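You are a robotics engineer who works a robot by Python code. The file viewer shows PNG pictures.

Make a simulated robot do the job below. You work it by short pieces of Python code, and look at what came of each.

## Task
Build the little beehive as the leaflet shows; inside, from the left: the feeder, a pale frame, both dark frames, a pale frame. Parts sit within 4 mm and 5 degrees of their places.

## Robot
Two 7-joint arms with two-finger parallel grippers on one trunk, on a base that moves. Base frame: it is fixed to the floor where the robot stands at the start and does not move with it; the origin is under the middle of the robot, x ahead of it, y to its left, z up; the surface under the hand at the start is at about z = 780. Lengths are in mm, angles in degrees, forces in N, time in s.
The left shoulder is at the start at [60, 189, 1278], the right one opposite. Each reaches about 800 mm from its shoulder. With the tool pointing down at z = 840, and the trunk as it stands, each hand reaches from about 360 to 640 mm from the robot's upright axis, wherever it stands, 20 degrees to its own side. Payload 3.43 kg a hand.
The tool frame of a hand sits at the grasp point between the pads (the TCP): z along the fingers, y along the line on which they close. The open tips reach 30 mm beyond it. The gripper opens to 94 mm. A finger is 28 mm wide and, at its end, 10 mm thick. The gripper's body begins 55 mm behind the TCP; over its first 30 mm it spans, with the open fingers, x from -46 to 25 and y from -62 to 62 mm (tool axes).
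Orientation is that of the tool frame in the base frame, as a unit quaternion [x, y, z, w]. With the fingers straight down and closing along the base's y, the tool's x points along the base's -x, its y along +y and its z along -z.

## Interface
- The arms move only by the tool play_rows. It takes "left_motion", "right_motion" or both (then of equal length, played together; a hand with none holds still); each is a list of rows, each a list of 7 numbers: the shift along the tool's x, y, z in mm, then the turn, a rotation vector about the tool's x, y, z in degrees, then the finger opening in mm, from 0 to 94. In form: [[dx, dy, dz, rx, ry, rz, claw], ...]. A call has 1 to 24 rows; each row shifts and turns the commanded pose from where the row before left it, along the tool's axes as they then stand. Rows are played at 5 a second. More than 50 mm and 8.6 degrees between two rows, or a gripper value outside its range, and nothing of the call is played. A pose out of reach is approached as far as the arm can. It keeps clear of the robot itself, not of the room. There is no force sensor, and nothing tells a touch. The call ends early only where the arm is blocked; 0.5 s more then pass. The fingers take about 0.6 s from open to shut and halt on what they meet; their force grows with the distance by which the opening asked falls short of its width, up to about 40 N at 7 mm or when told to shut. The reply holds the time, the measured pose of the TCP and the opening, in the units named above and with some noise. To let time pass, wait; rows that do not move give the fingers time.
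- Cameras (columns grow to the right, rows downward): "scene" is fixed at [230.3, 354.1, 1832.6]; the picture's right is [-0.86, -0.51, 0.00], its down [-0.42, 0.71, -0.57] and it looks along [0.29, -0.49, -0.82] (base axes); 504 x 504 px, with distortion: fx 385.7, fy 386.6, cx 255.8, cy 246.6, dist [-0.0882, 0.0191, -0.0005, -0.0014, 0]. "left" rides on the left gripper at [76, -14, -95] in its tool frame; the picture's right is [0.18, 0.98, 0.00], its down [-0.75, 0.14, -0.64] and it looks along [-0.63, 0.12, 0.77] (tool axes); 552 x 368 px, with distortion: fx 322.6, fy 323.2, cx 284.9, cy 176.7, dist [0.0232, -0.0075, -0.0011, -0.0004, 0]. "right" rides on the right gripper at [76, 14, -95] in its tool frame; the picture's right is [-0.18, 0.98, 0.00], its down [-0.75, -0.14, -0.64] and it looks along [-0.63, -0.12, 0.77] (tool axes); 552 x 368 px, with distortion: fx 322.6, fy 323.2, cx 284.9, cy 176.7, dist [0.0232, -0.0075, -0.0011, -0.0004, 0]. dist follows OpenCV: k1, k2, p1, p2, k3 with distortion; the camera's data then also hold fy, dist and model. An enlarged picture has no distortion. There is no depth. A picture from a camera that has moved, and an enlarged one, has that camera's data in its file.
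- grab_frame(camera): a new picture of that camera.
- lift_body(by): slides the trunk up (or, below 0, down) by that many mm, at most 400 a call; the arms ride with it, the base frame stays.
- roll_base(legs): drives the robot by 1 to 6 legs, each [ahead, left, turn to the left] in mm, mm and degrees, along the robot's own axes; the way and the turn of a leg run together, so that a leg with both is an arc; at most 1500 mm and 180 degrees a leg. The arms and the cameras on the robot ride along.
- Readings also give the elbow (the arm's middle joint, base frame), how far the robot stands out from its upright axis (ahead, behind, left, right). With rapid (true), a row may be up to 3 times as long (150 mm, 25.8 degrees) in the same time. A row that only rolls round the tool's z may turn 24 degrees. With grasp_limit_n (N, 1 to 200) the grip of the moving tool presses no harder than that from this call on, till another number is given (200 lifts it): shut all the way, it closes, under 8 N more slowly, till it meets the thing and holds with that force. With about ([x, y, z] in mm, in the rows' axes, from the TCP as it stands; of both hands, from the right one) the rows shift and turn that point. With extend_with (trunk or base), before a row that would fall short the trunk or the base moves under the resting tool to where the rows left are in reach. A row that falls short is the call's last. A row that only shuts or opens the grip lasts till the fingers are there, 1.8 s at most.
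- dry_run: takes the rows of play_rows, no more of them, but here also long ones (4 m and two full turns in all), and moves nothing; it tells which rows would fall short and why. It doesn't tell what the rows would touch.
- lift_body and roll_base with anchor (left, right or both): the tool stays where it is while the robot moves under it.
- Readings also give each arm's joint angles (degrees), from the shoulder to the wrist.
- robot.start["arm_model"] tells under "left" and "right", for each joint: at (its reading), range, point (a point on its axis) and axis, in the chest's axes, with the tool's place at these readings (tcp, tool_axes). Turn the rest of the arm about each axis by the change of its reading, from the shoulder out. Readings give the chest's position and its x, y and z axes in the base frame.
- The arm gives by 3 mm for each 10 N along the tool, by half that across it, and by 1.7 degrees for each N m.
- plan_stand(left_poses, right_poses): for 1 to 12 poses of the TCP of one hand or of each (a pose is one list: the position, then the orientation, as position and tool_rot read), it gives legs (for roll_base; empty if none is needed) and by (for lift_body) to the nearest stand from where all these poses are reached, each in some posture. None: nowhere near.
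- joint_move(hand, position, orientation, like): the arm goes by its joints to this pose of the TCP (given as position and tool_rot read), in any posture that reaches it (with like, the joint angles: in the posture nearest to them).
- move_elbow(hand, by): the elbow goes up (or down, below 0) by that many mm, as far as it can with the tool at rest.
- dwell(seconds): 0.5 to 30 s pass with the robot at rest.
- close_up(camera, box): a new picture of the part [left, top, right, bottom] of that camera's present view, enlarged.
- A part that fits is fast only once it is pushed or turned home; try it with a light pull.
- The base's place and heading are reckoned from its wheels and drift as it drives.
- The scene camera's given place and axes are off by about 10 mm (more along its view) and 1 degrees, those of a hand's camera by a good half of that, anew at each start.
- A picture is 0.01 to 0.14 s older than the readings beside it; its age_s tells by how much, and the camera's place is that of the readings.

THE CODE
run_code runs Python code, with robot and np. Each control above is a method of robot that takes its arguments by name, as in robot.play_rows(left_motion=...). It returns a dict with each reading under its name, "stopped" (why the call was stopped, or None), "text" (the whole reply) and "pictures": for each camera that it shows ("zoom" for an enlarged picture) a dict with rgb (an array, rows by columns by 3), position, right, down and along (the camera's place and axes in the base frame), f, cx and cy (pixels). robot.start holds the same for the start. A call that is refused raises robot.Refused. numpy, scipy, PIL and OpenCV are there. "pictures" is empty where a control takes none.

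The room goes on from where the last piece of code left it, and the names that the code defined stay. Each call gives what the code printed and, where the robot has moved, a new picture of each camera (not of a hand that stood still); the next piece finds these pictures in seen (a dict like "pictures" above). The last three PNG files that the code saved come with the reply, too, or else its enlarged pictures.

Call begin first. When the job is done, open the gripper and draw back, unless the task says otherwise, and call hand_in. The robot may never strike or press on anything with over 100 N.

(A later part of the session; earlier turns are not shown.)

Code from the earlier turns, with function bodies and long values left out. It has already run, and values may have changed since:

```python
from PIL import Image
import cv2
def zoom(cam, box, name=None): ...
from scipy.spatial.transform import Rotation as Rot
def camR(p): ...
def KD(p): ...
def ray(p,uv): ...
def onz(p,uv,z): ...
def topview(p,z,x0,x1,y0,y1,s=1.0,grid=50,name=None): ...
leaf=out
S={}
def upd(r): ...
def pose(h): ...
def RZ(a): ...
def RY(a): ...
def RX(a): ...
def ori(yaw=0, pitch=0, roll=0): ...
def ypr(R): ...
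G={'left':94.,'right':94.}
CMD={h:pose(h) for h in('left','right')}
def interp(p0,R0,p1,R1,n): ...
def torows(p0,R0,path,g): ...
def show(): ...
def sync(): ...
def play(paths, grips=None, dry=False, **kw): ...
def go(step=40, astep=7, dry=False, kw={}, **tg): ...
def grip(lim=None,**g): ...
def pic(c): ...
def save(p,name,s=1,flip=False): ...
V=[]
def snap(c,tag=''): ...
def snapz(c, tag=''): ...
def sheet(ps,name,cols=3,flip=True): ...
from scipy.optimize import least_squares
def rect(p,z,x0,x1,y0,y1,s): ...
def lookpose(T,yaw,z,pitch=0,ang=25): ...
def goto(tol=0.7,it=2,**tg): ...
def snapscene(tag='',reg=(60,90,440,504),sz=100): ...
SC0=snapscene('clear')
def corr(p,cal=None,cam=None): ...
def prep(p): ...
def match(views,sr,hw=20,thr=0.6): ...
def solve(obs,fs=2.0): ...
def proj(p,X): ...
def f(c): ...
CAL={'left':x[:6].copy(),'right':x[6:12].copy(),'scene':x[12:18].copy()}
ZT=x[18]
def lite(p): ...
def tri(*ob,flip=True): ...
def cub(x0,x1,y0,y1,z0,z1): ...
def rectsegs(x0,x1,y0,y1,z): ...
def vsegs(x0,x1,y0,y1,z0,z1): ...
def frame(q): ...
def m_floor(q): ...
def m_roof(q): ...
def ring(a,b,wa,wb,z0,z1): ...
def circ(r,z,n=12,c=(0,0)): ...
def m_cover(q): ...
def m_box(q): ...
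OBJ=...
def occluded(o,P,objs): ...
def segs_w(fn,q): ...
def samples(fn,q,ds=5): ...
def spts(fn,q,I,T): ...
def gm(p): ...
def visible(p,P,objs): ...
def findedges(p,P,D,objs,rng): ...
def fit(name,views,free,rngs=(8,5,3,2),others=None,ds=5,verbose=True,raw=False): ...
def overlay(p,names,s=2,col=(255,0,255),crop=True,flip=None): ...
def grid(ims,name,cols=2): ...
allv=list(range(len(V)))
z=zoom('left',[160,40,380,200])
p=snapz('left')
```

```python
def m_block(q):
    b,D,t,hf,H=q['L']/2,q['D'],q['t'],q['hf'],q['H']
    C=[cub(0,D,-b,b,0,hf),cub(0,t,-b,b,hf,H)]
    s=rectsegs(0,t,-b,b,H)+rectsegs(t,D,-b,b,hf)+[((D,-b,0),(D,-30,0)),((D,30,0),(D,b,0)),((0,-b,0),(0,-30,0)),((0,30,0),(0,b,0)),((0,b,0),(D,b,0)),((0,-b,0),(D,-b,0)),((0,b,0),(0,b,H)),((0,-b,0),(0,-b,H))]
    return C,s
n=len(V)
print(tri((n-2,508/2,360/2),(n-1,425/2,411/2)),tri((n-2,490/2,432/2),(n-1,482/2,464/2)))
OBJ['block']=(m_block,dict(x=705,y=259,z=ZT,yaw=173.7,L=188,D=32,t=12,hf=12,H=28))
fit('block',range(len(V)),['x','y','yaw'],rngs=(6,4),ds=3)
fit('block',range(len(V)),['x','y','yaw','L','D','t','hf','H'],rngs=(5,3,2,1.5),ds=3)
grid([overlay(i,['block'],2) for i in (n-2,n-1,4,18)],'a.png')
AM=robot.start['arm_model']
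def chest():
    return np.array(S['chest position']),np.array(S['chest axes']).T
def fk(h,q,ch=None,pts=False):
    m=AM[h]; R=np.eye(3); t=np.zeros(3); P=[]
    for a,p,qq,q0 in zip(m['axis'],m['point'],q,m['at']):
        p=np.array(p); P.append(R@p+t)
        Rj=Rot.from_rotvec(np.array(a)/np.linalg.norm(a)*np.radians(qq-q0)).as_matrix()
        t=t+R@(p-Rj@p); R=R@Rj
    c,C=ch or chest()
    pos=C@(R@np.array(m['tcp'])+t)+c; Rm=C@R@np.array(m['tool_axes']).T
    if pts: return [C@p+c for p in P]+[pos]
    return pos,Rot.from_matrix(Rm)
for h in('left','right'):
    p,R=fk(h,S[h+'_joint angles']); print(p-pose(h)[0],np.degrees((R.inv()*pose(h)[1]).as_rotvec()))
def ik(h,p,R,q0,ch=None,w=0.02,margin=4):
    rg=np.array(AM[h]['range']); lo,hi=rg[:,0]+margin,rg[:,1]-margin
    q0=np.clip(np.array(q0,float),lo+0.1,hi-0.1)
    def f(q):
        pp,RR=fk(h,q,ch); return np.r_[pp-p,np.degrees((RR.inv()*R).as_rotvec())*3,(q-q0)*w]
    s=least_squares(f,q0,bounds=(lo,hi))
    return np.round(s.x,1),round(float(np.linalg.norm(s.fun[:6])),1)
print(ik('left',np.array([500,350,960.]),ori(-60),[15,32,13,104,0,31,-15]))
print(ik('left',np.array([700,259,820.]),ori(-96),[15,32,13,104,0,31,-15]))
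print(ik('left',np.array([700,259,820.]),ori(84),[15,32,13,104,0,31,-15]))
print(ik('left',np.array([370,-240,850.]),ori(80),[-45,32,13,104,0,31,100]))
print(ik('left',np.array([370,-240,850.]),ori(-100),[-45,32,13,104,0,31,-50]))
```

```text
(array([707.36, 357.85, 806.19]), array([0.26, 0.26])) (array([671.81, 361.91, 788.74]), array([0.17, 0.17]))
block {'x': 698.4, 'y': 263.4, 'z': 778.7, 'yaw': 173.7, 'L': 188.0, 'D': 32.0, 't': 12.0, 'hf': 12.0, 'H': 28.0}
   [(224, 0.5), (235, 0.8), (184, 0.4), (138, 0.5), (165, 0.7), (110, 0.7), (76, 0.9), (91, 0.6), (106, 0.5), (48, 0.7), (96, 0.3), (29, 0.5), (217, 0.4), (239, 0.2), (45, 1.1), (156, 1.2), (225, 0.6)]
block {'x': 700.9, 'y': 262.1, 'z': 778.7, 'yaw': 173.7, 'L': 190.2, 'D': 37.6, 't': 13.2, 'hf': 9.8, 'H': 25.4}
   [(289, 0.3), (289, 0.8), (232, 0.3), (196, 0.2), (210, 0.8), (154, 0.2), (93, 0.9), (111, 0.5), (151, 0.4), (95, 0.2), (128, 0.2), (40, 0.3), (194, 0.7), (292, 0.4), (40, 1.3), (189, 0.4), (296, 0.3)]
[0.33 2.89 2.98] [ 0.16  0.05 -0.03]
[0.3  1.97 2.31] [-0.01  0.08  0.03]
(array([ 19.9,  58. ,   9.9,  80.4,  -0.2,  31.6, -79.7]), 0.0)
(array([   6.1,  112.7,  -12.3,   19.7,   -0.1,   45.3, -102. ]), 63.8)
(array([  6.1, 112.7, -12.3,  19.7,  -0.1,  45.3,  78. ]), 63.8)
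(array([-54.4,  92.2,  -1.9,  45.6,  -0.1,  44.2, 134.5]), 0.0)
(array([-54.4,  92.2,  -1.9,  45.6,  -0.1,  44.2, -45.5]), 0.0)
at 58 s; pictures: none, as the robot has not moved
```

```python
def pl(p,R): return [*map(float,p),*map(float,R.as_quat())]
def jm(h,p,R,like=None):
    kw={} if like is None else {'like':[float(a) for a in like]}
    r=upd(robot.joint_move(hand=h,position=[float(a) for a in p],orientation=[float(a) for a in R.as_quat()],**kw))
    if r['stopped']: print('STOPPED',r['stopped'])
    sync(); return r
sync()
p,R=pose('left')
go(left=(p+[-60,0,110],R)); show()
r=jm('left',[400,330,1080],ori(0),ik('left',np.array([400,330,1080.]),ori(0),[15,32,13,104,0,31,-15])[0])
r=jm('right',[300,-400,1080],ori(0),ik('right',np.array([300,-400,1080.]),ori(0),[40,15,32,115,0,17,-40])[0])
show(); print(S['stands out'])
print(robot.plan_stand(left_poses=[pl([695,262,810],ori(-96))])['text'])
print(robot.plan_stand(left_poses=[pl([820,-224,930],ori(-6))],right_poses=[pl([797,-433,930],ori(-6))])['text'])
print(robot.plan_stand(left_poses=[pl([820,-224,930],ori(-6,30))],right_poses=[pl([797,-433,930],ori(-6,30))])['text'])
print(robot.plan_stand(right_poses=[pl([690,-700,930],ori(-6))])['text'])
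```

```text
left [ 514.8  457.2 1039. ] [-71.22  12.72   5.17] g 93.9 j [35.8, 70.1, -19.1, 80.4, -161.5, -48.7, 61.3] err [-0.2  0.   1.8]
right [ 214.4 -419.4 1040.1] [ 0.34 24.96  0.04] g 94.1 j [73.9, -4.2, 61.5, 108.4, 74.3, 25.1, -145.5] err [ 0.1  0.  -0.1]
t 58.9 base [-1.0, -0.5, 0.0] chest [2.3, 1.1, 1265.8]
left [ 401.1  330.  1080.4] [-0.23 -0.    0.34] g 93.9 j [22.5, 39.0, -11.8, 123.5, -0.5, 29.1, -22.3] err [0. 0. 0.]
right [ 299.6 -399.6 1079.7] [-0.11 -0.23  0.11] g 94.1 j [41.5, 16.4, 21.1, 116.4, -0.2, 26.1, -41.2] err [0. 0. 0.]
t 64.3 base [-1.0, -0.5, 0.0] chest [3.3, 0.5, 1257.0]
[452.0, 230.0, 392.0, 463.0]
legs: [[225.0, 75.0, 0.0]]
by: 0.0
legs: [[375.0, -150.0, 0.0]]
by: -100.0
legs: [[300.0, -150.0, 0.0]]
by: 0.0
legs: [[300.0, -225.0, 0.0]]
by: 0.0
at 64 s; pictures: scene, right, left
```

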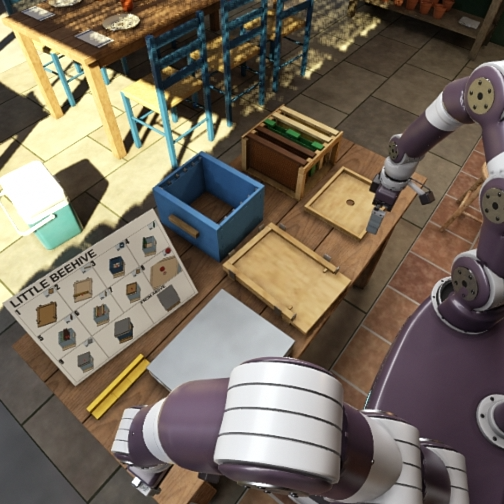

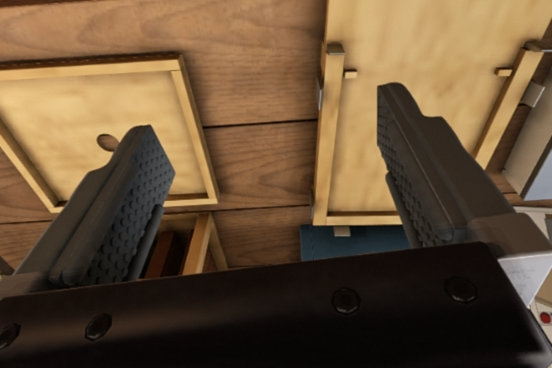

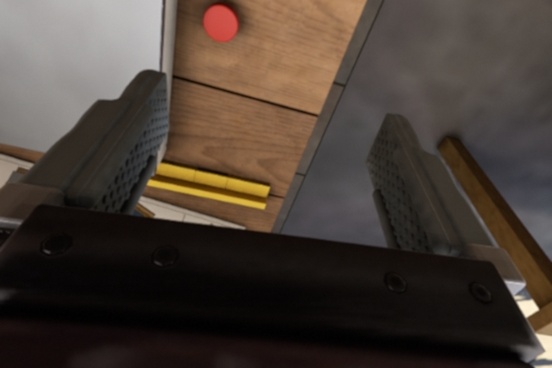

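```python
def go(step=40,astep=7,dry=False,kw={},chk=8,**tg):
    T={}
    for h,(p,R) in tg.items():
        T[h]=(CMD[h][0] if p is None else np.array(p,float), CMD[h][1] if R is None else R)
    n=1
    for h,(p,R) in T.items():
        n=max(n,int(np.ceil(np.linalg.norm(p-CMD[h][0])/step)),int(np.ceil(np.degrees((CMD[h][1].inv()*R).magnitude())/astep)))
    if dry: n=min(n,24)
    r=play({h:interp(*CMD[h],*T[h],n) for h in T},dry=dry,**kw)
    if not dry:
        for h in T:
            e=np.linalg.norm(pose(h)[0]-T[h][0]); a=np.degrees((pose(h)[1].inv()*T[h][1]).magnitude())
            if e>chk or a>chk/2:
                print('SHORT',h,round(e,1),round(a,1),r['text'][:400]); sync(); raise RuntimeError('short')
    return r
def sgo(**k):
    d=robot.dry_run(**{h+'_motion':torows(*CMD[h],interp(*CMD[h],CMD[h][0] if k[h][0] is None else np.array(k[h][0],float),CMD[h][1] if k[h][1] is None else k[h][1],20),G[h]) for h in k if h in('left','right')})
    if 'every row' not in d['text']: print(d['text']); raise RuntimeError('reach')
    return go(**k)
sgo(left=([200,560,1000],ori(-60)))
sgo(left=([180,560,930],ori(-95,0))); upd(robot.dwell(seconds=0.5))
p=snapz('left'); save(p,'a.png',2,True); show()
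sgo(left=([200,530,930],ori(-95,15))); upd(robot.dwell(seconds=0.5))
p=snapz('left'); save(p,'b.png',2,True); show()
```

```text
left [179.3 558.4 926.5] [-94.62   0.41  -0.23] g 93.9 j [72.3, 63.3, -1.9, 106.7, -0.4, 12.4, -166.6] err [-0.7 -1.6 -3.5]
right [ 300.4 -399.8 1080.9] [-0.11 -0.    0.  ] g 94.1 j [41.5, 18.3, 22.8, 115.6, 0.1, 23.3, -41.4] err [ 0.8 -0.2  1.2]
t 69.4 base [-1.0, -0.5, 0.0] chest [0.2, 0.6, 1272.8]
left [198.9 528.4 927.5] [-94.83  15.36   0.08] g 93.9 j [70.1, 67.4, -4.0, 99.2, 7.6, 32.5, -171.8] err [-1.1 -1.6 -2.5]
right [ 300.5 -399.8 1080.9] [-0.11 -0.    0.  ] g 94.1 j [41.5, 18.3, 22.8, 115.6, 0.1, 23.3, -41.4] err [ 0.9 -0.2  1.2]
t 70.9 base [-1.0, -0.5, 0.0] chest [0.4, 0.6, 1272.8]
at 71 s; pictures: scene, left, a.png, b.png
```

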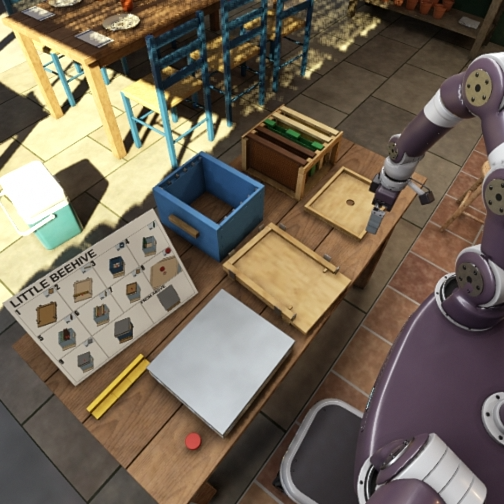

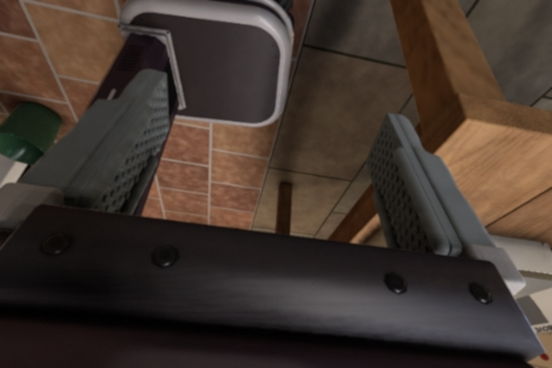

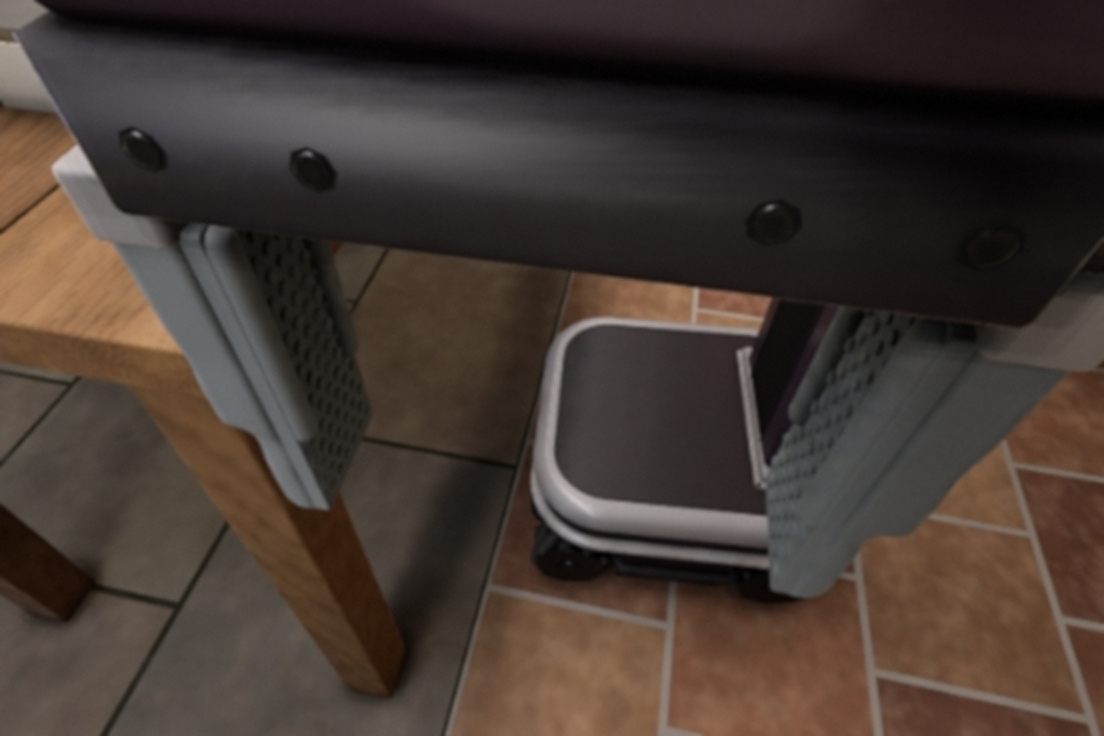

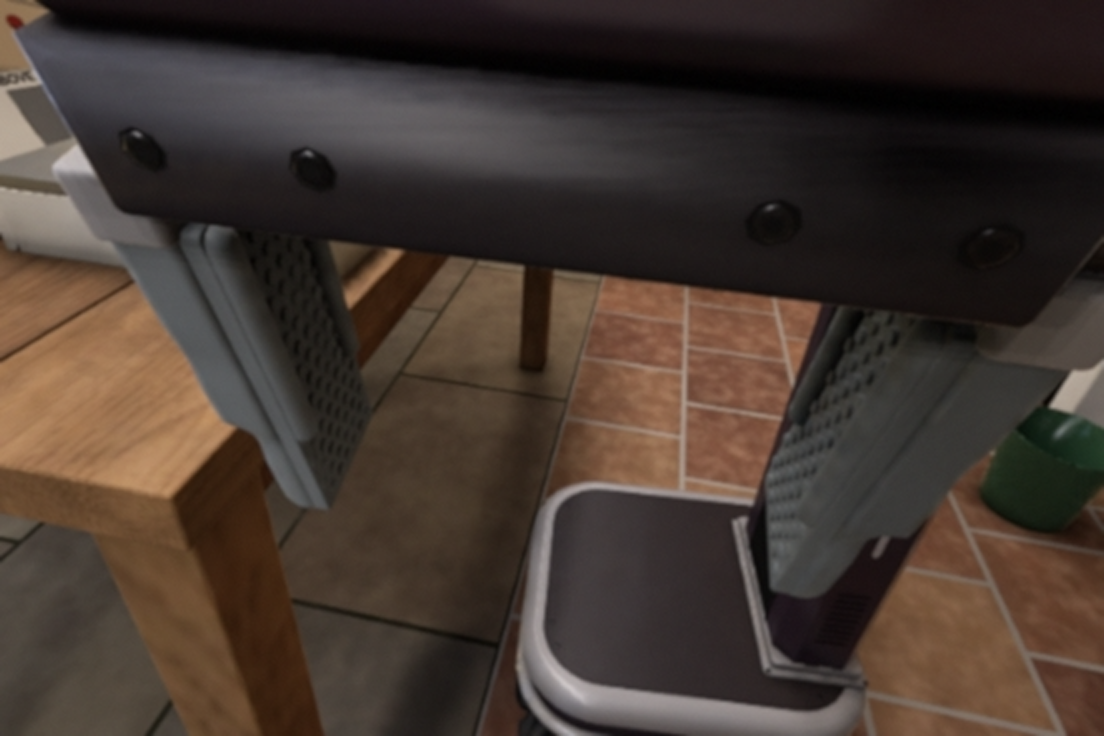

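```python
n=len(V)
print('base front right corner',tri((n-2,585/2,320/2),(n-1,580/2,483/2)))
print('col front',onz(corr(V[n-2]),[(551-750/2,367-350/2),(551-762/2,367-485/2),(551-540/2,367-480/2),(551-570/2,367-325/2)],280))
print('leg left',onz(corr(V[n-2]),[(551-390/2,367-697/2),(551-345/2,367-685/2),(551-405/2,367-650/2)],0))
print('leg right',onz(corr(V[n-1]),[(551-545/2,367-368/2),(551-521/2,367-366/2)],0))
sgo(left=([260,560,960],ori(-85,15)))
sgo(left=([230,520,1000],ori(-85,55))); upd(robot.dwell(seconds=0.5))
p=snapz('left'); save(p,'a.png',2,True); show()
```

```text
base front right corner (array([165.13, -10.73, 402.62]), array([0.61, 0.61]))
col front [[-100.43  -98.77  280.  ]
 [ -88.24  150.12  280.  ]
 [ 206.84  175.71  280.  ]
 [ 186.43 -122.32  280.  ]]
leg left [[401.27 392.73   0.  ]
 [471.34 383.6    0.  ]
 [394.96 325.69   0.  ]]
leg right [[ 256.94 -888.59    0.  ]
 [ 324.87 -887.21    0.  ]]
SHORT left 47.8 30.2 time_s: 72.7
left_position: [251.2, 547.5, 967.2]
left_tool_rot: [0.658, 0.722, -0.143, 0.16]
left_grip_width: 93.9
left_joint angles: [67.8, 71.1, -8.4, 85.7, 14.1, 54.5, -162.9]
left_elbow: [175.8, 473.2, 1367.5]
left hand out of reach, approached as far as the arm can: row 2 (row 2: joint 3, 6 at its end (1 is at the shoulder); short by 5.0 mm and 4.0 degrees)
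right_position: [300.6, -399.8, 10
Traceback (most recent call last):
  File "code23", line 8, in <module>
    sgo(left=([230,520,1000],ori(-85,55))); upd(robot.dwell(seconds=0.5))
    ~~~^^^^^^^^^^^^^^^^^^^^^^^^^^^^^^^^^^^
  File "code22", line 20, in sgo
    return go(**k)
  File "code22", line 15, in go
    print('SHORT',h,round(e,1),round(a,1),r['text'][:400]); sync(); raise RuntimeError('short')
                                                                    ^^^^^^^^^^^^^^^^^^^^^^^^^^^
RuntimeError: short
at 73 s; pictures: scene, left
```

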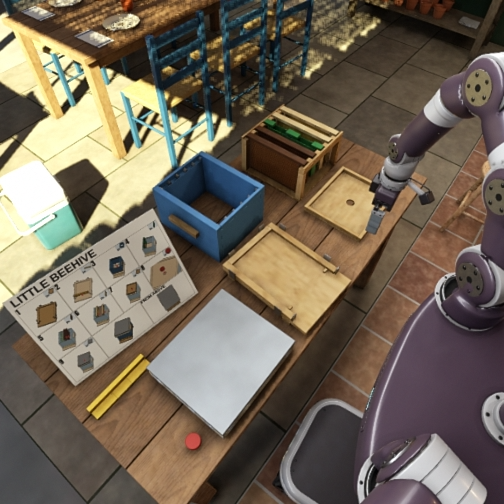

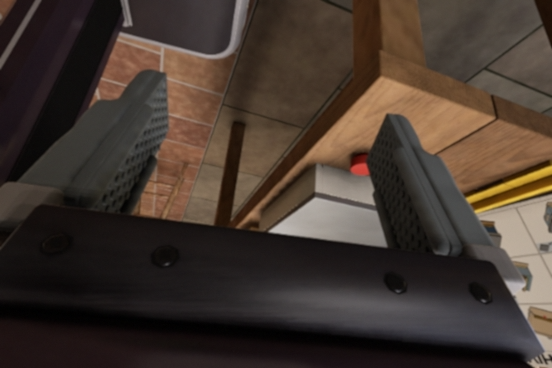

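```python
sync(); sgo(left=([330,480,1050],ori(-40))); sgo(left=([400,300,1080],ori(0)))
def rectl(p,name,zl,x0,x1,y0,y1,s=4,g=10):
    # rectified view in an object's own frame, at local height zl
    if isinstance(p,(int,np.integer)): p=corr(V[p])
    c,R=frame(OBJ[name][1]) if isinstance(name,str) else name
    M=R.as_matrix()
    def tr(q):
        q=dict(q); q['position']=M.T@(np.array(q['position'])-c)
        for k in('right','down','along'): q[k]=M.T@np.array(q[k])
        if 'z' in q: q['z']=[tr(z) for z in q['z']]
        return q
    q=tr(p)
    if 'nomask' in p: q['cam']=None
    im,_=rect(q,zl,x0,x1,y0,y1,s); im=np.ascontiguousarray(im)
    if g:
        for x in np.arange(np.ceil(x0/g)*g,x1,g):
            r=int(round((x1-x)*s))
            for y in np.arange(np.ceil(y0/g)*g,y1,g):
                cc=int(round((y1-y)*s)); cv2.drawMarker(im,(cc,r),(0,255,255),cv2.MARKER_CROSS,4,1)
            cv2.putText(im,str(int(x)),(2,r+4),0,0.4,(255,255,255),1)
        for y in np.arange(np.ceil(y0/g)*g,y1,g):
            cv2.putText(im,str(int(y)),(int(round((y1-y)*s))-12,11),0,0.4,(255,255,255),1)
    return im
grid([rectl(i,'floor',40,-165,-85,-135,135,5) for i in (5,7,28)],'a.png',1)
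grid([rectl(i,'block',25.4,-15,50,-110,110,6) for i in (28,4,30)],'b.png',1)
```

```text
at 76 s; pictures: scene, left, a.png, b.png
```

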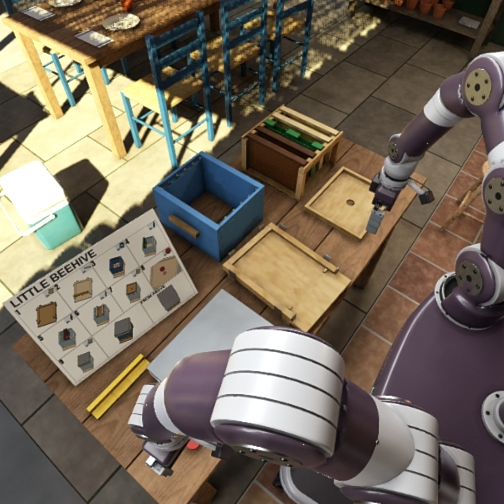

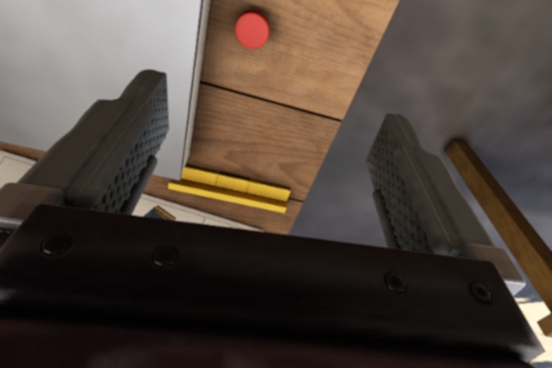

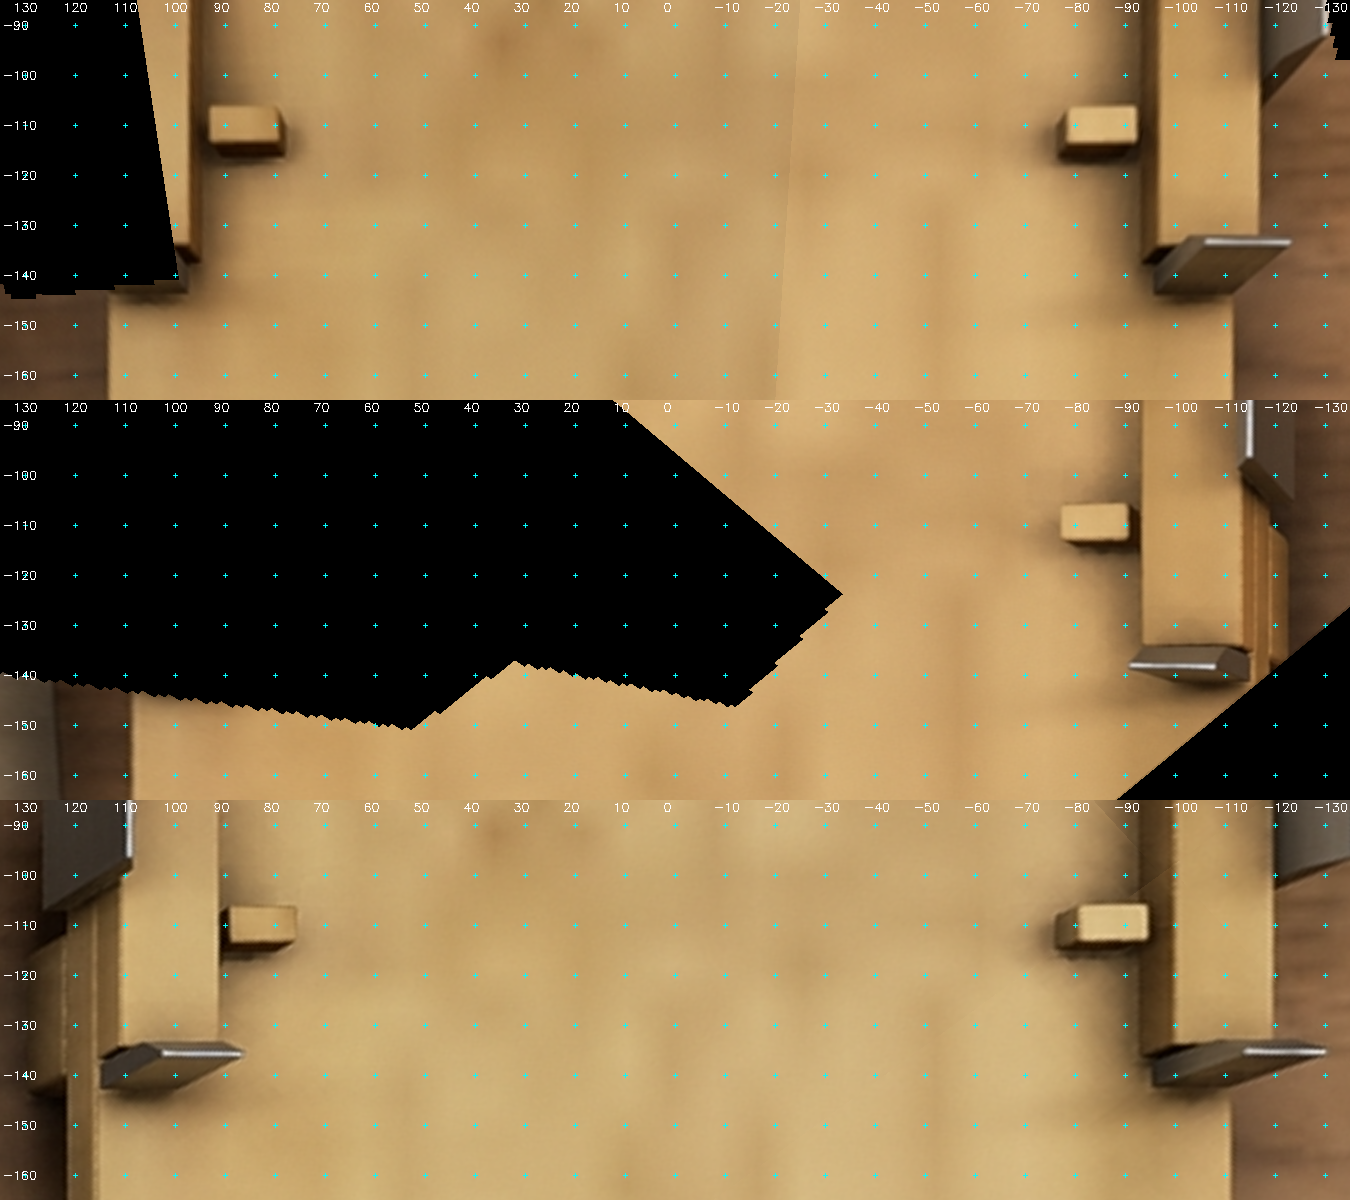

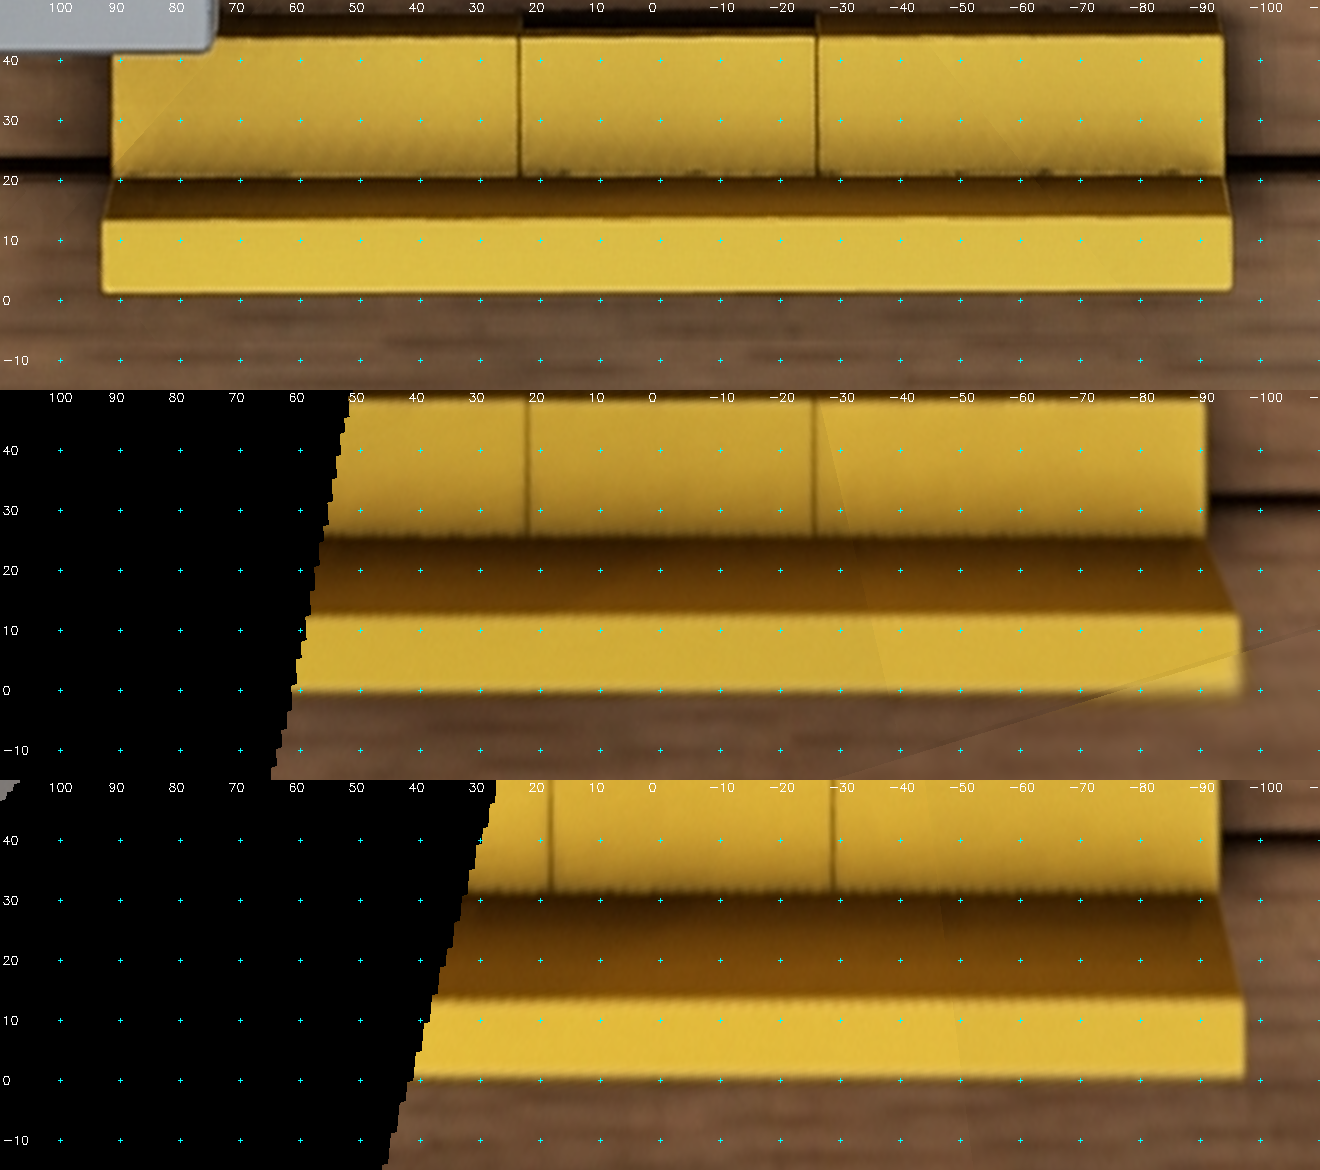

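```python
OBJ['block'][1].update(L=188,D=36,t=12)
fit('block',range(31),['x','y','yaw','hf','H'],rngs=(2,1.5),ds=3)
OBJ['box'][1].update(L=270,W=230,h=170,w=20,we=10); fit('box',allv,['x','y','yaw','we'],rngs=(2,1.5))
OFFS={0:np.zeros(3)}; ST=[0]
def o2w(P,R=None,st=None):
    o=OFFS[ST[0] if st is None else st]; Rz=RZ(o[2])
    P2=Rz.apply(P)+[o[0],o[1],0]
    return P2 if R is None else (P2,Rz*R)
def w2o(P,R):
    o=OFFS[ST[0]]; Rz=RZ(-o[2]); return Rz.apply(np.array(P,float)-[o[0],o[1],0]),Rz*R
def pose(h): return o2w(np.array(S[h+'_position'],float), Rot.from_quat(S[h+'_tool_rot']))
def chest():
    c,R=o2w(np.array(S['chest position']),Rot.from_matrix(np.array(S['chest axes']).T)); return c,R.as_matrix()
def basew():
    b=S['robot x, y, heading']; p=o2w([b[0],b[1],0]); return np.array([p[0],p[1],b[2]+OFFS[ST[0]][2]])
def corr(p,cal=None,cam=None,st=None):
    cam=cam or p['cam']; st=p.get('st',0) if st is None else st
    c=(CAL if cal is None else cal)[cam]
    R=camR(p); R2=Rot.from_rotvec(c[3:],degrees=True).as_matrix()@R
    q=dict(p); pos=np.array(p['position'])+c[:3]@R
    if cam!='scene':
        pos=o2w(pos,st=st); R2=RZ(OFFS[st][2]).apply(R2)
    q['position']=pos; q['right'],q['down'],q['along']=R2
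    if 'z' in p: q['z']=[corr(z,cal,cam,st) for z in p['z']]
    return q
def snap(c,tag=''):
    p=pic(c); p['cam']=c; p['tag']=tag; p['st']=ST[0]
    if c!='scene': p['tcp']=(np.array(S[c+'_position'],float), Rot.from_quat(S[c+'_tool_rot'])); p['g']=S[c+'_grip_width']
    V.append(p); return p
def tcpw(p): return o2w(*p['tcp'],st=p['st'])
def jm(h,p,R,like=None):
    p,R=w2o(p,R)
    kw={} if like is None else {'like':[float(a) for a in like]}
    r=upd(robot.joint_move(hand=h,position=[float(a) for a in p],orientation=[float(a) for a in R.as_quat()],**kw))
    if r['stopped']: print('STOPPED',r['stopped'])
    sync(); return r
def drive(x,y,hd,via=None,**kw):
    b=basew(); legs=[]
    for t in (via or [])+[(x,y,hd)]:
        if abs(t[2]-b[2])>0.3: legs.append([0.,0.,float(t[2]-b[2])])
        d=RZ(-t[2]).apply([t[0]-b[0],t[1]-b[1],0])
        if np.linalg.norm(d)>2: legs.append([float(d[0]),float(d[1]),0.])
        b=np.array(t,float)
    r=upd(robot.roll_base(legs=legs,**kw))
    if r['stopped']: print('STOPPED',r['stopped'])
    OFFS[ST[0]+1]=OFFS[ST[0]].copy(); ST[0]+=1
    sync(); print('base',basew(),S['stands out']); return r
def reloc(views,names,rngs=(12,8,5,3,2)):
    fns=[(OBJ[k][0],dict(OBJ[k][1])) for k in names]
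    sg=np.concatenate([segs_w(*o) for o in fns]); c0=sg.reshape(-1,3).mean(0)*[1,1,0]
    for rng in rngs:
        OBJ['_all']=(lambda q:([],sg-c0),dict(x=c0[0],y=c0[1],z=0.,yaw=0.))
        q=fit('_all',views,['x','y','yaw'],rngs=(rng,),verbose=(rng==rngs[-1]))
        # world point P seen at c+R(P-c0): pull the cameras back by the inverse
        Ri=RZ(-q['yaw']); o=OFFS[ST[0]]
        t=Ri.apply(np.array([o[0],o[1],0])-[q['x'],q['y'],0])+c0
        OFFS[ST[0]]=np.array([t[0],t[1],o[2]-q['yaw']])
    del OBJ['_all']; sync(); print('OFF',OFFS[ST[0]],'base',basew())
def last(n=1): return list(range(len(V)-n,len(V)))
def settle(t=0.5): upd(robot.dwell(seconds=t))
sgo(left=([320,260,1080],ori(0)),right=([280,-330,1130],ori(0)))
drive(175,20,0); settle()
snapz('left');snapz('right')
reloc(last(2),['floor','roof','box','cover','block'])
grid([overlay(i,list(OBJ),1.5) for i in last(2)],'a.png'); show()
```

```text
block {'x': 699.5, 'y': 263.0, 'z': 778.7, 'yaw': 173.7, 'L': 188.0, 'D': 36.0, 't': 12.0, 'hf': 10.0, 'H': 26.4}
   [(282, 0.4), (281, 0.9), (225, 0.3), (195, 0.4), (208, 0.9), (148, 0.2), (93, 1.0), (114, 0.5), (150, 0.5), (94, 0.4), (127, 0.2), (33, 0.2), (214, 0.5), (293, 0.3), (39, 1.3), (187, 0.6)]
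box {'x': 808.5, 'y': -328.4, 'z': 778.7, 'yaw': -6.3, 'L': 270.0, 'W': 230.0, 'h': 170.0, 'w': 20.0, 'we': 9.2}
   [(243, 0.4), (230, 0.4), (1, 0.9), (114, 0.7), (44, 0.8), (44, 0.7), (27, 0.4), (19, 0.4), (42, 0.8), (95, 0.2), (73, 0.4), (150, 0.6), (501, 0.4)]
base [178.   19.9   0. ] [368.0, 246.0, 321.0, 392.0]
_all {'x': 582.4, 'y': -258.0, 'z': 0.0, 'yaw': -0.0}
   [(215, 0.4), (526, 0.3)]
OFF [0.91 1.28 0.04] base [178.7   21.29   0.04]
left [ 497.5  280.  1080.4] [ 0.15 -0.23 -0.23] g 93.9 j [15.3, 24.9, 3.4, 138.4, 0.7, 13.6, -15.9] err [0. 0. 0.]
right [ 457.5 -308.9 1129.2] [-0.08 -0.11 -0.  ] g 94.1 j [33.1, 3.3, 21.5, 128.5, 0.1, 26.6, -33.0] err [0. 0. 0.]
t 80.7 base [177.8, 19.9, -0.0] chest [178.1, 18.6, 1273.1]
at 81 s; pictures: scene, right, left, a.png
```

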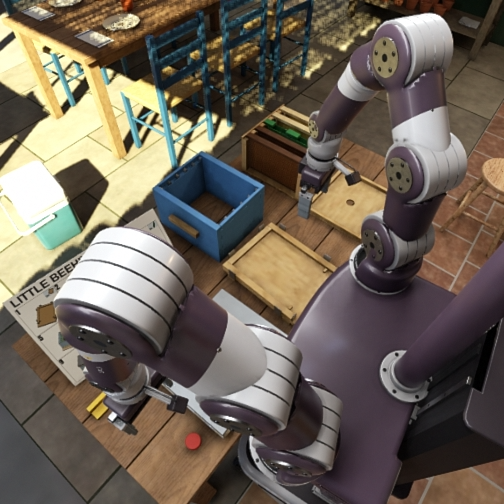

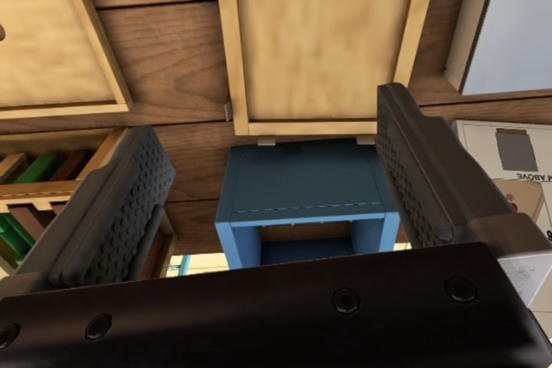

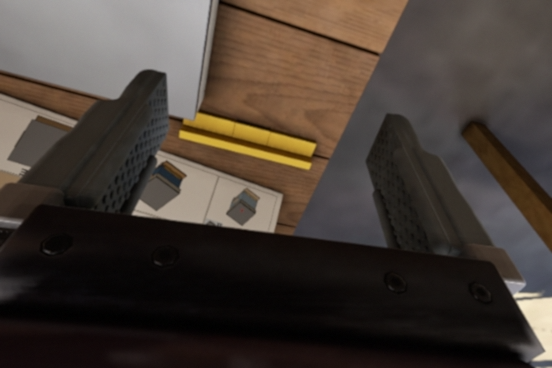

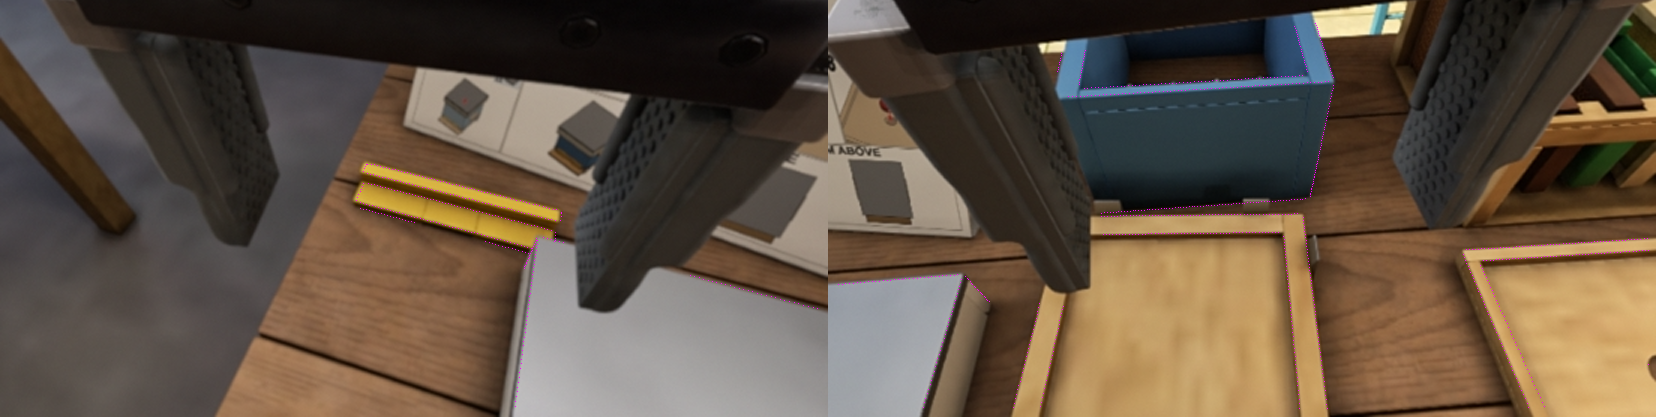

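```python
def W(name,p): 
    c,R=frame(OBJ[name][1]); return R.apply(p)+c
def fine(tol=0.7,it=3,step=25,**tg):
    for k in range(it):
        sync(); go(step=step,**tg); settle()
        e={h:(pose(h)[0]-tg[h][0],np.degrees((pose(h)[1]*tg[h][1].inv()).as_rotvec())) for h in tg}
        if all(np.linalg.norm(a)<tol and np.linalg.norm(b)<0.4 for a,b in e.values()): break
    print('fine',k,e); sync()
print(onz(corr(SC0),[(76,386),(199,291)],ZT))
Pb=W('block',[6,0,42]); Rb=ori(173.7+90-360); print(Pb)
sgo(left=(Pb+[-30,0,170],Rb))
grip(left=44)
fine(left=(Pb+[0,0,45],Rb))
p=snapz('left'); p['mask']=None
show()
save(overlay(corr(p),['block','roof'],2),'a.png')
```

```text
[[786.94 330.61 778.68]
 [681.87 -82.09 778.68]]
[693.56 263.68 820.68]
fine 2 {'left': (array([-0.11,  1.22, -0.88]), array([-0.08,  0.09, -0.31]))}
left [693.4 264.9 864.8] [-96.61   0.09  -0.08] g 44.1 j [6.9, 77.5, 1.3, 77.5, 0.3, 23.7, -103.7] err [0. 0. 0.]
right [ 457.3 -309.  1129.3] [-0.08 -0.11 -0.  ] g 94.1 j [33.2, 3.2, 21.5, 128.7, 0.1, 26.5, -33.2] err [0. 0. 0.]
t 88.9 base [177.8, 19.8, -0.0] chest [178.7, 18.5, 1273.1]
at 89 s; pictures: scene, left, a.png
```

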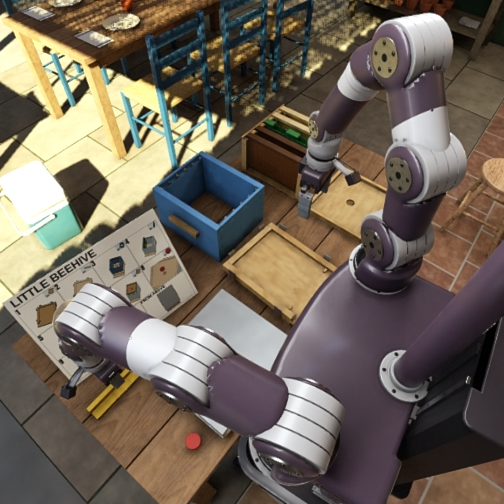

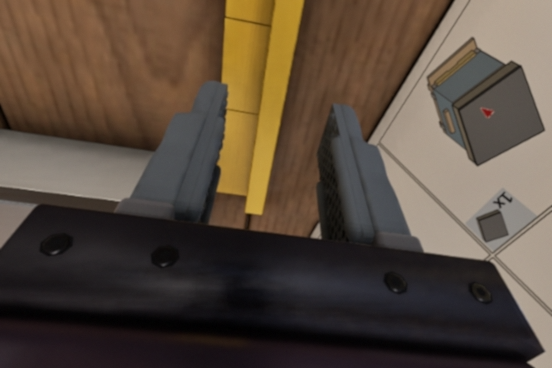

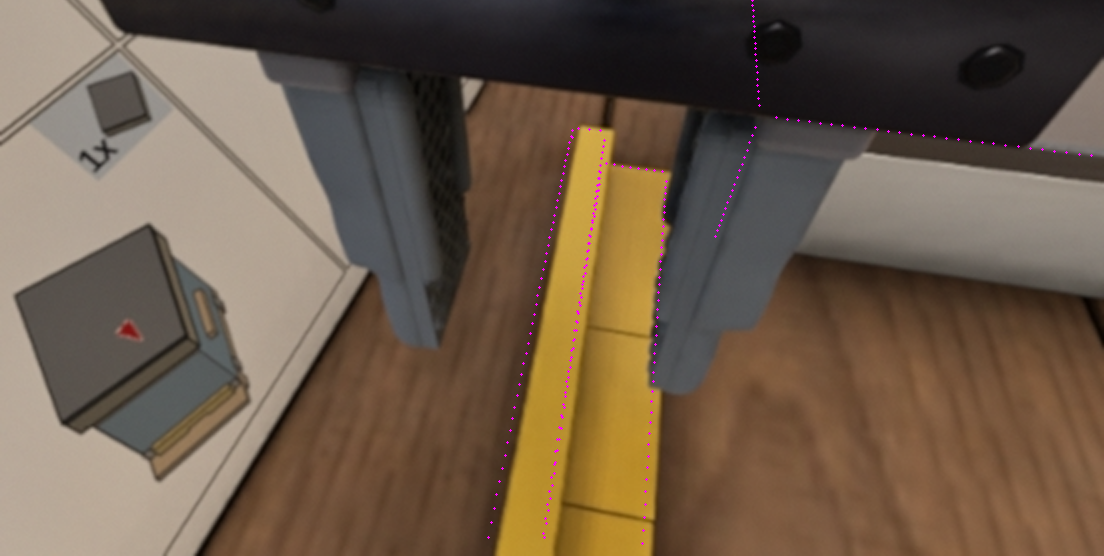

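```python
BODY={'left':[(0,240),(35,203),(495,258),(530,290),(552,340),(552,368),(0,368)],'right':[(0,292),(480,238),(552,290),(552,368),(0,368)]}
def gmask(p):
    q=corr(lite(p)); t,R=tcpw(p); g=p['g']/2
    m=np.full((368,552),255,np.uint8); cv2.fillPoly(m,[np.array(BODY[p['cam']])],0)
    for s in(1,-1):
        for (x,y0,y1,z0,z1) in ((15.5,-2,12,5,32),(16.5,-2,23,-45,12),(20,-2,28,-60,-35)):
            P=np.array([[a*x,s*(g+b),c] for a in(1,-1) for b in(y0,y1) for c in(z0,z1)])
            cv2.fillConvexPoly(m,cv2.convexHull(np.round(proj(q,R.apply(P)+t)).astype(np.int32)),0)
    return m
_snapz=snapz
def snapz(c,tag=''):
    p=snap(c,tag); p['z']=[zoom(c,b) for b in ([0,0,300,200],[126,0,426,200],[252,0,552,200],[126,100,426,300])]
    p['mask']=gmask(p); return p
p=V[-1]; p['mask']=gmask(p)
im=p['rgb'].copy(); im[p['mask']==0]//=2
q0=dict(OBJ['block'][1])
fit('block',last(1),['x','y','yaw'],rngs=(5,3,2),ds=3)
grid([overlay(corr(p),['block'],2),cv2.resize(im,None,fx=1.5,fy=1.5)],'a.png')
```

```text
block {'x': 697.1, 'y': 262.9, 'z': 778.7, 'yaw': 173.8, 'L': 188.0, 'D': 36.0, 't': 12.0, 'hf': 10.0, 'H': 26.4}
   [(152, 0.1)]
at 89 s; pictures: none, as the robot has not moved
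```

```python
Pb=W('block',[6,0,43]); Rb=ori(173.8+90-360)
fine(left=(Pb,Rb),it=2,step=15)
p=snapz('left'); i1=overlay(corr(p),['block'],2)
grip(left=0,lim=25); settle(); show()
go(left=(CMD['left'][0]+[0,0,30],None),step=10); settle()
p=snapz('left'); show()
im=p['rgb'].copy(); im[p['mask']==0]//=2
grid([i1,cv2.resize(p['rgb'][::-1,::-1],None,fx=2,fy=2)[180:],im],'a.png')
```

```text
fine 1 {'left': (array([0.05, 1.09, 0.32]), array([ 0.08, -0.09,  0.07]))}
left [691.6 265.  822.4] [-96.13   0.32   0.02] g 11.4 j [7.0, 84.8, 1.5, 70.7, 0.5, 22.9, -103.7] err [0.5 0.4 0.4]
right [ 455.9 -309.5 1127.8] [-0.08 -0.    0.  ] g 94.1 j [33.2, 3.2, 21.5, 128.7, 0.1, 26.5, -33.2] err [-0.1 -0.1  0. ]
t 93.6 base [177.8, 19.8, -0.0] chest [179.1, 19.5, 1272.8]
left [691.7 263.6 851.4] [-96.13   0.25  -0.07] g 11.4 j [6.8, 78.9, 2.3, 75.7, 0.5, 23.1, -103.4] err [ 0.5 -1.  -0.6]
right [ 455.9 -309.3 1127.8] [-0.08 -0.    0.  ] g 94.1 j [33.2, 3.2, 21.5, 128.7, 0.1, 26.5, -33.2] err [-0.1  0.1  0. ]
t 95.1 base [177.8, 19.8, -0.0] chest [179.3, 19.7, 1272.8]
at 95 s; pictures: scene, left
```

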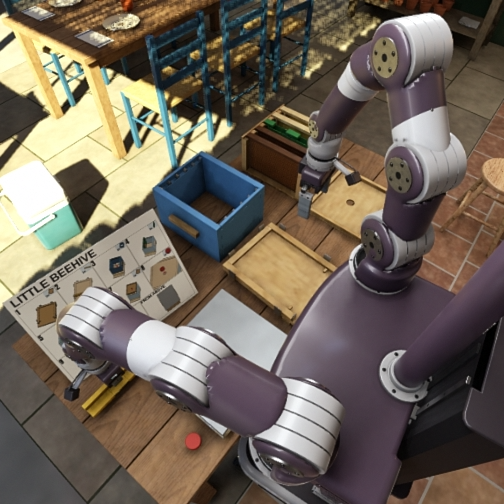

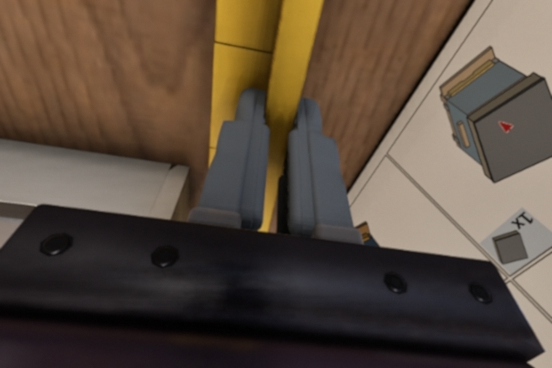

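```python
def save(p,name,s=1,flip=False):
    im=p['rgb'] if isinstance(p,dict) else p
    if s!=1: im=cv2.resize(im,None,fx=s,fy=s,interpolation=cv2.INTER_CUBIC)
    if flip: im=im[::-1,::-1]
    k=1800/max(im.shape[:2])
    if k<1: im=cv2.resize(np.ascontiguousarray(im),None,fx=k,fy=k,interpolation=cv2.INTER_AREA)
    Image.fromarray(np.ascontiguousarray(im)).save(name)
HELD={}
def attach(name,h,tp=None):
    t,R=tp or pose(h); c,Ro=frame(OBJ[name][1]); HELD[name]=(h,R.inv().apply(c-t),R.inv()*Ro)
def follow(name,tp=None):
    h,c,Ro=HELD[name]; t,R=tp or pose(h); cw=R.apply(c)+t; e=(R*Ro).as_euler('ZYX',degrees=True)
    OBJ[name][1].update(x=cw[0],y=cw[1],z=cw[2],yaw=e[0],ry=e[1],rx=e[2])
def tcpfor(name,c,Ro):
    h,cl,Rl=HELD[name]; R=Ro*Rl.inv(); return np.array(c,float)-R.apply(cl),R
attach('block','left',tcpw(V[-2])); print(HELD['block'][1])
sgo(left=([640,260,1000],None))
sgo(left=([560,120,1020],ori(-10)),right=([400,-400,1130],None))
drive(40,-200,0)
cf,Rf=frame(OBJ['floor'][1])
tp=tcpfor('block',W('floor',[-150.5,0,32.5+60]),Rf); print(tp[0],ypr(tp[1]))
sgo(left=(tp[0]+[0,0,60],tp[1]),right=([300,-520,1080],ori(20)))
fine(left=tp,it=2); show()
```

```text
[-1.16  6.01 43.33]
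base [  37.23 -201.5    -0.46] [431.0, 260.0, 268.0, 483.0]
[ 361.94 -240.11  914.5 ] [79.84 -0.09  0.08]
fine 0 {'left': (array([ 0.52, -0.3 ,  0.3 ]), array([-0.  , -0.  , -0.19]))}
left [ 362.5 -240.4  914.8] [79.65 -0.09  0.07] g 0.0 j [-40.2, 53.3, 17.6, 104.6, 1.5, 4.4, 118.9] err [0. 0. 0.]
right [ 299.1 -521.2 1082.8] [19.73 -0.23  0.04] g 94.1 j [31.7, 6.6, 28.5, 130.5, -0.5, 14.5, -51.4] err [0. 0. 0.]
t 107.2 base [36.2, -202.7, -0.5] chest [39.0, -206.0, 1272.0]
at 107 s; pictures: scene, right, left
```

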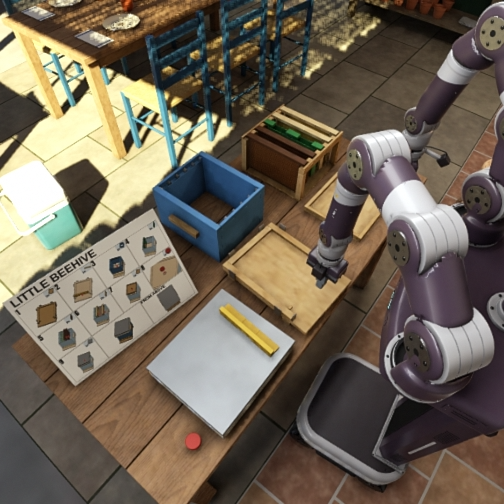

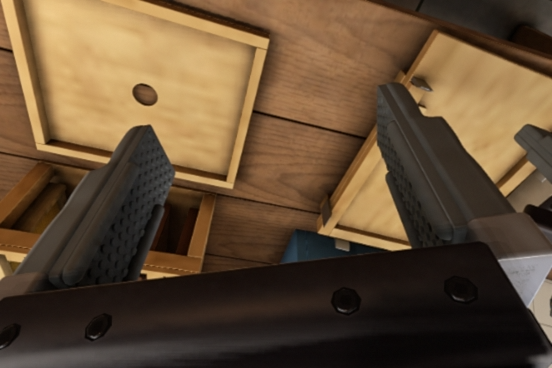

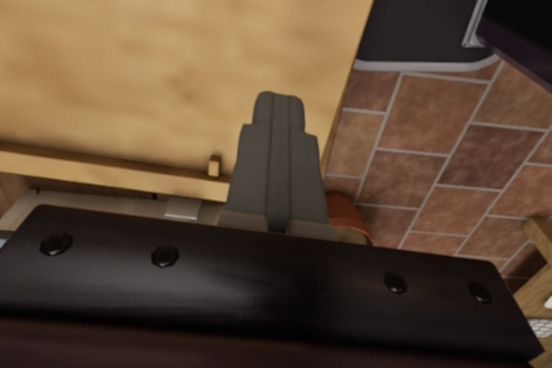

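```python
n=len(V)
OBJ['block'][1].update(x=697.1,y=262.9)
i1=overlay(corr(V[n-2]),['block'],2)
follow('block',tcpw(V[n-1])); i2=overlay(corr(V[n-1]),['block'],2)
grid([i1,i2],'a.png',1)
fit('block',[n-1],['x','y','z','yaw','rx','ry'],rngs=(5,3,2),ds=3); print(tcpw(V[n-1])[0], W('block',[6,0,43]))
del HELD['block']
s=snapscene(reg=(140,280,310,440)); im,_=rect(corr(s),ZT+61+20,330,660,-120,250,2.5); save(im,'b.png')
```

```text
block {'x': 697.7, 'y': 261.3, 'z': 813.0, 'yaw': 175.3, 'L': 188.0, 'D': 36.0, 't': 12.0, 'hf': 10.0, 'H': 26.4, 'ry': 0.7, 'rx': 7.2}
   [(40, 0.3)]
[691.65 263.6  851.4 ] [691.67 267.15 855.57]
at 107 s; pictures: a.png, b.png
```

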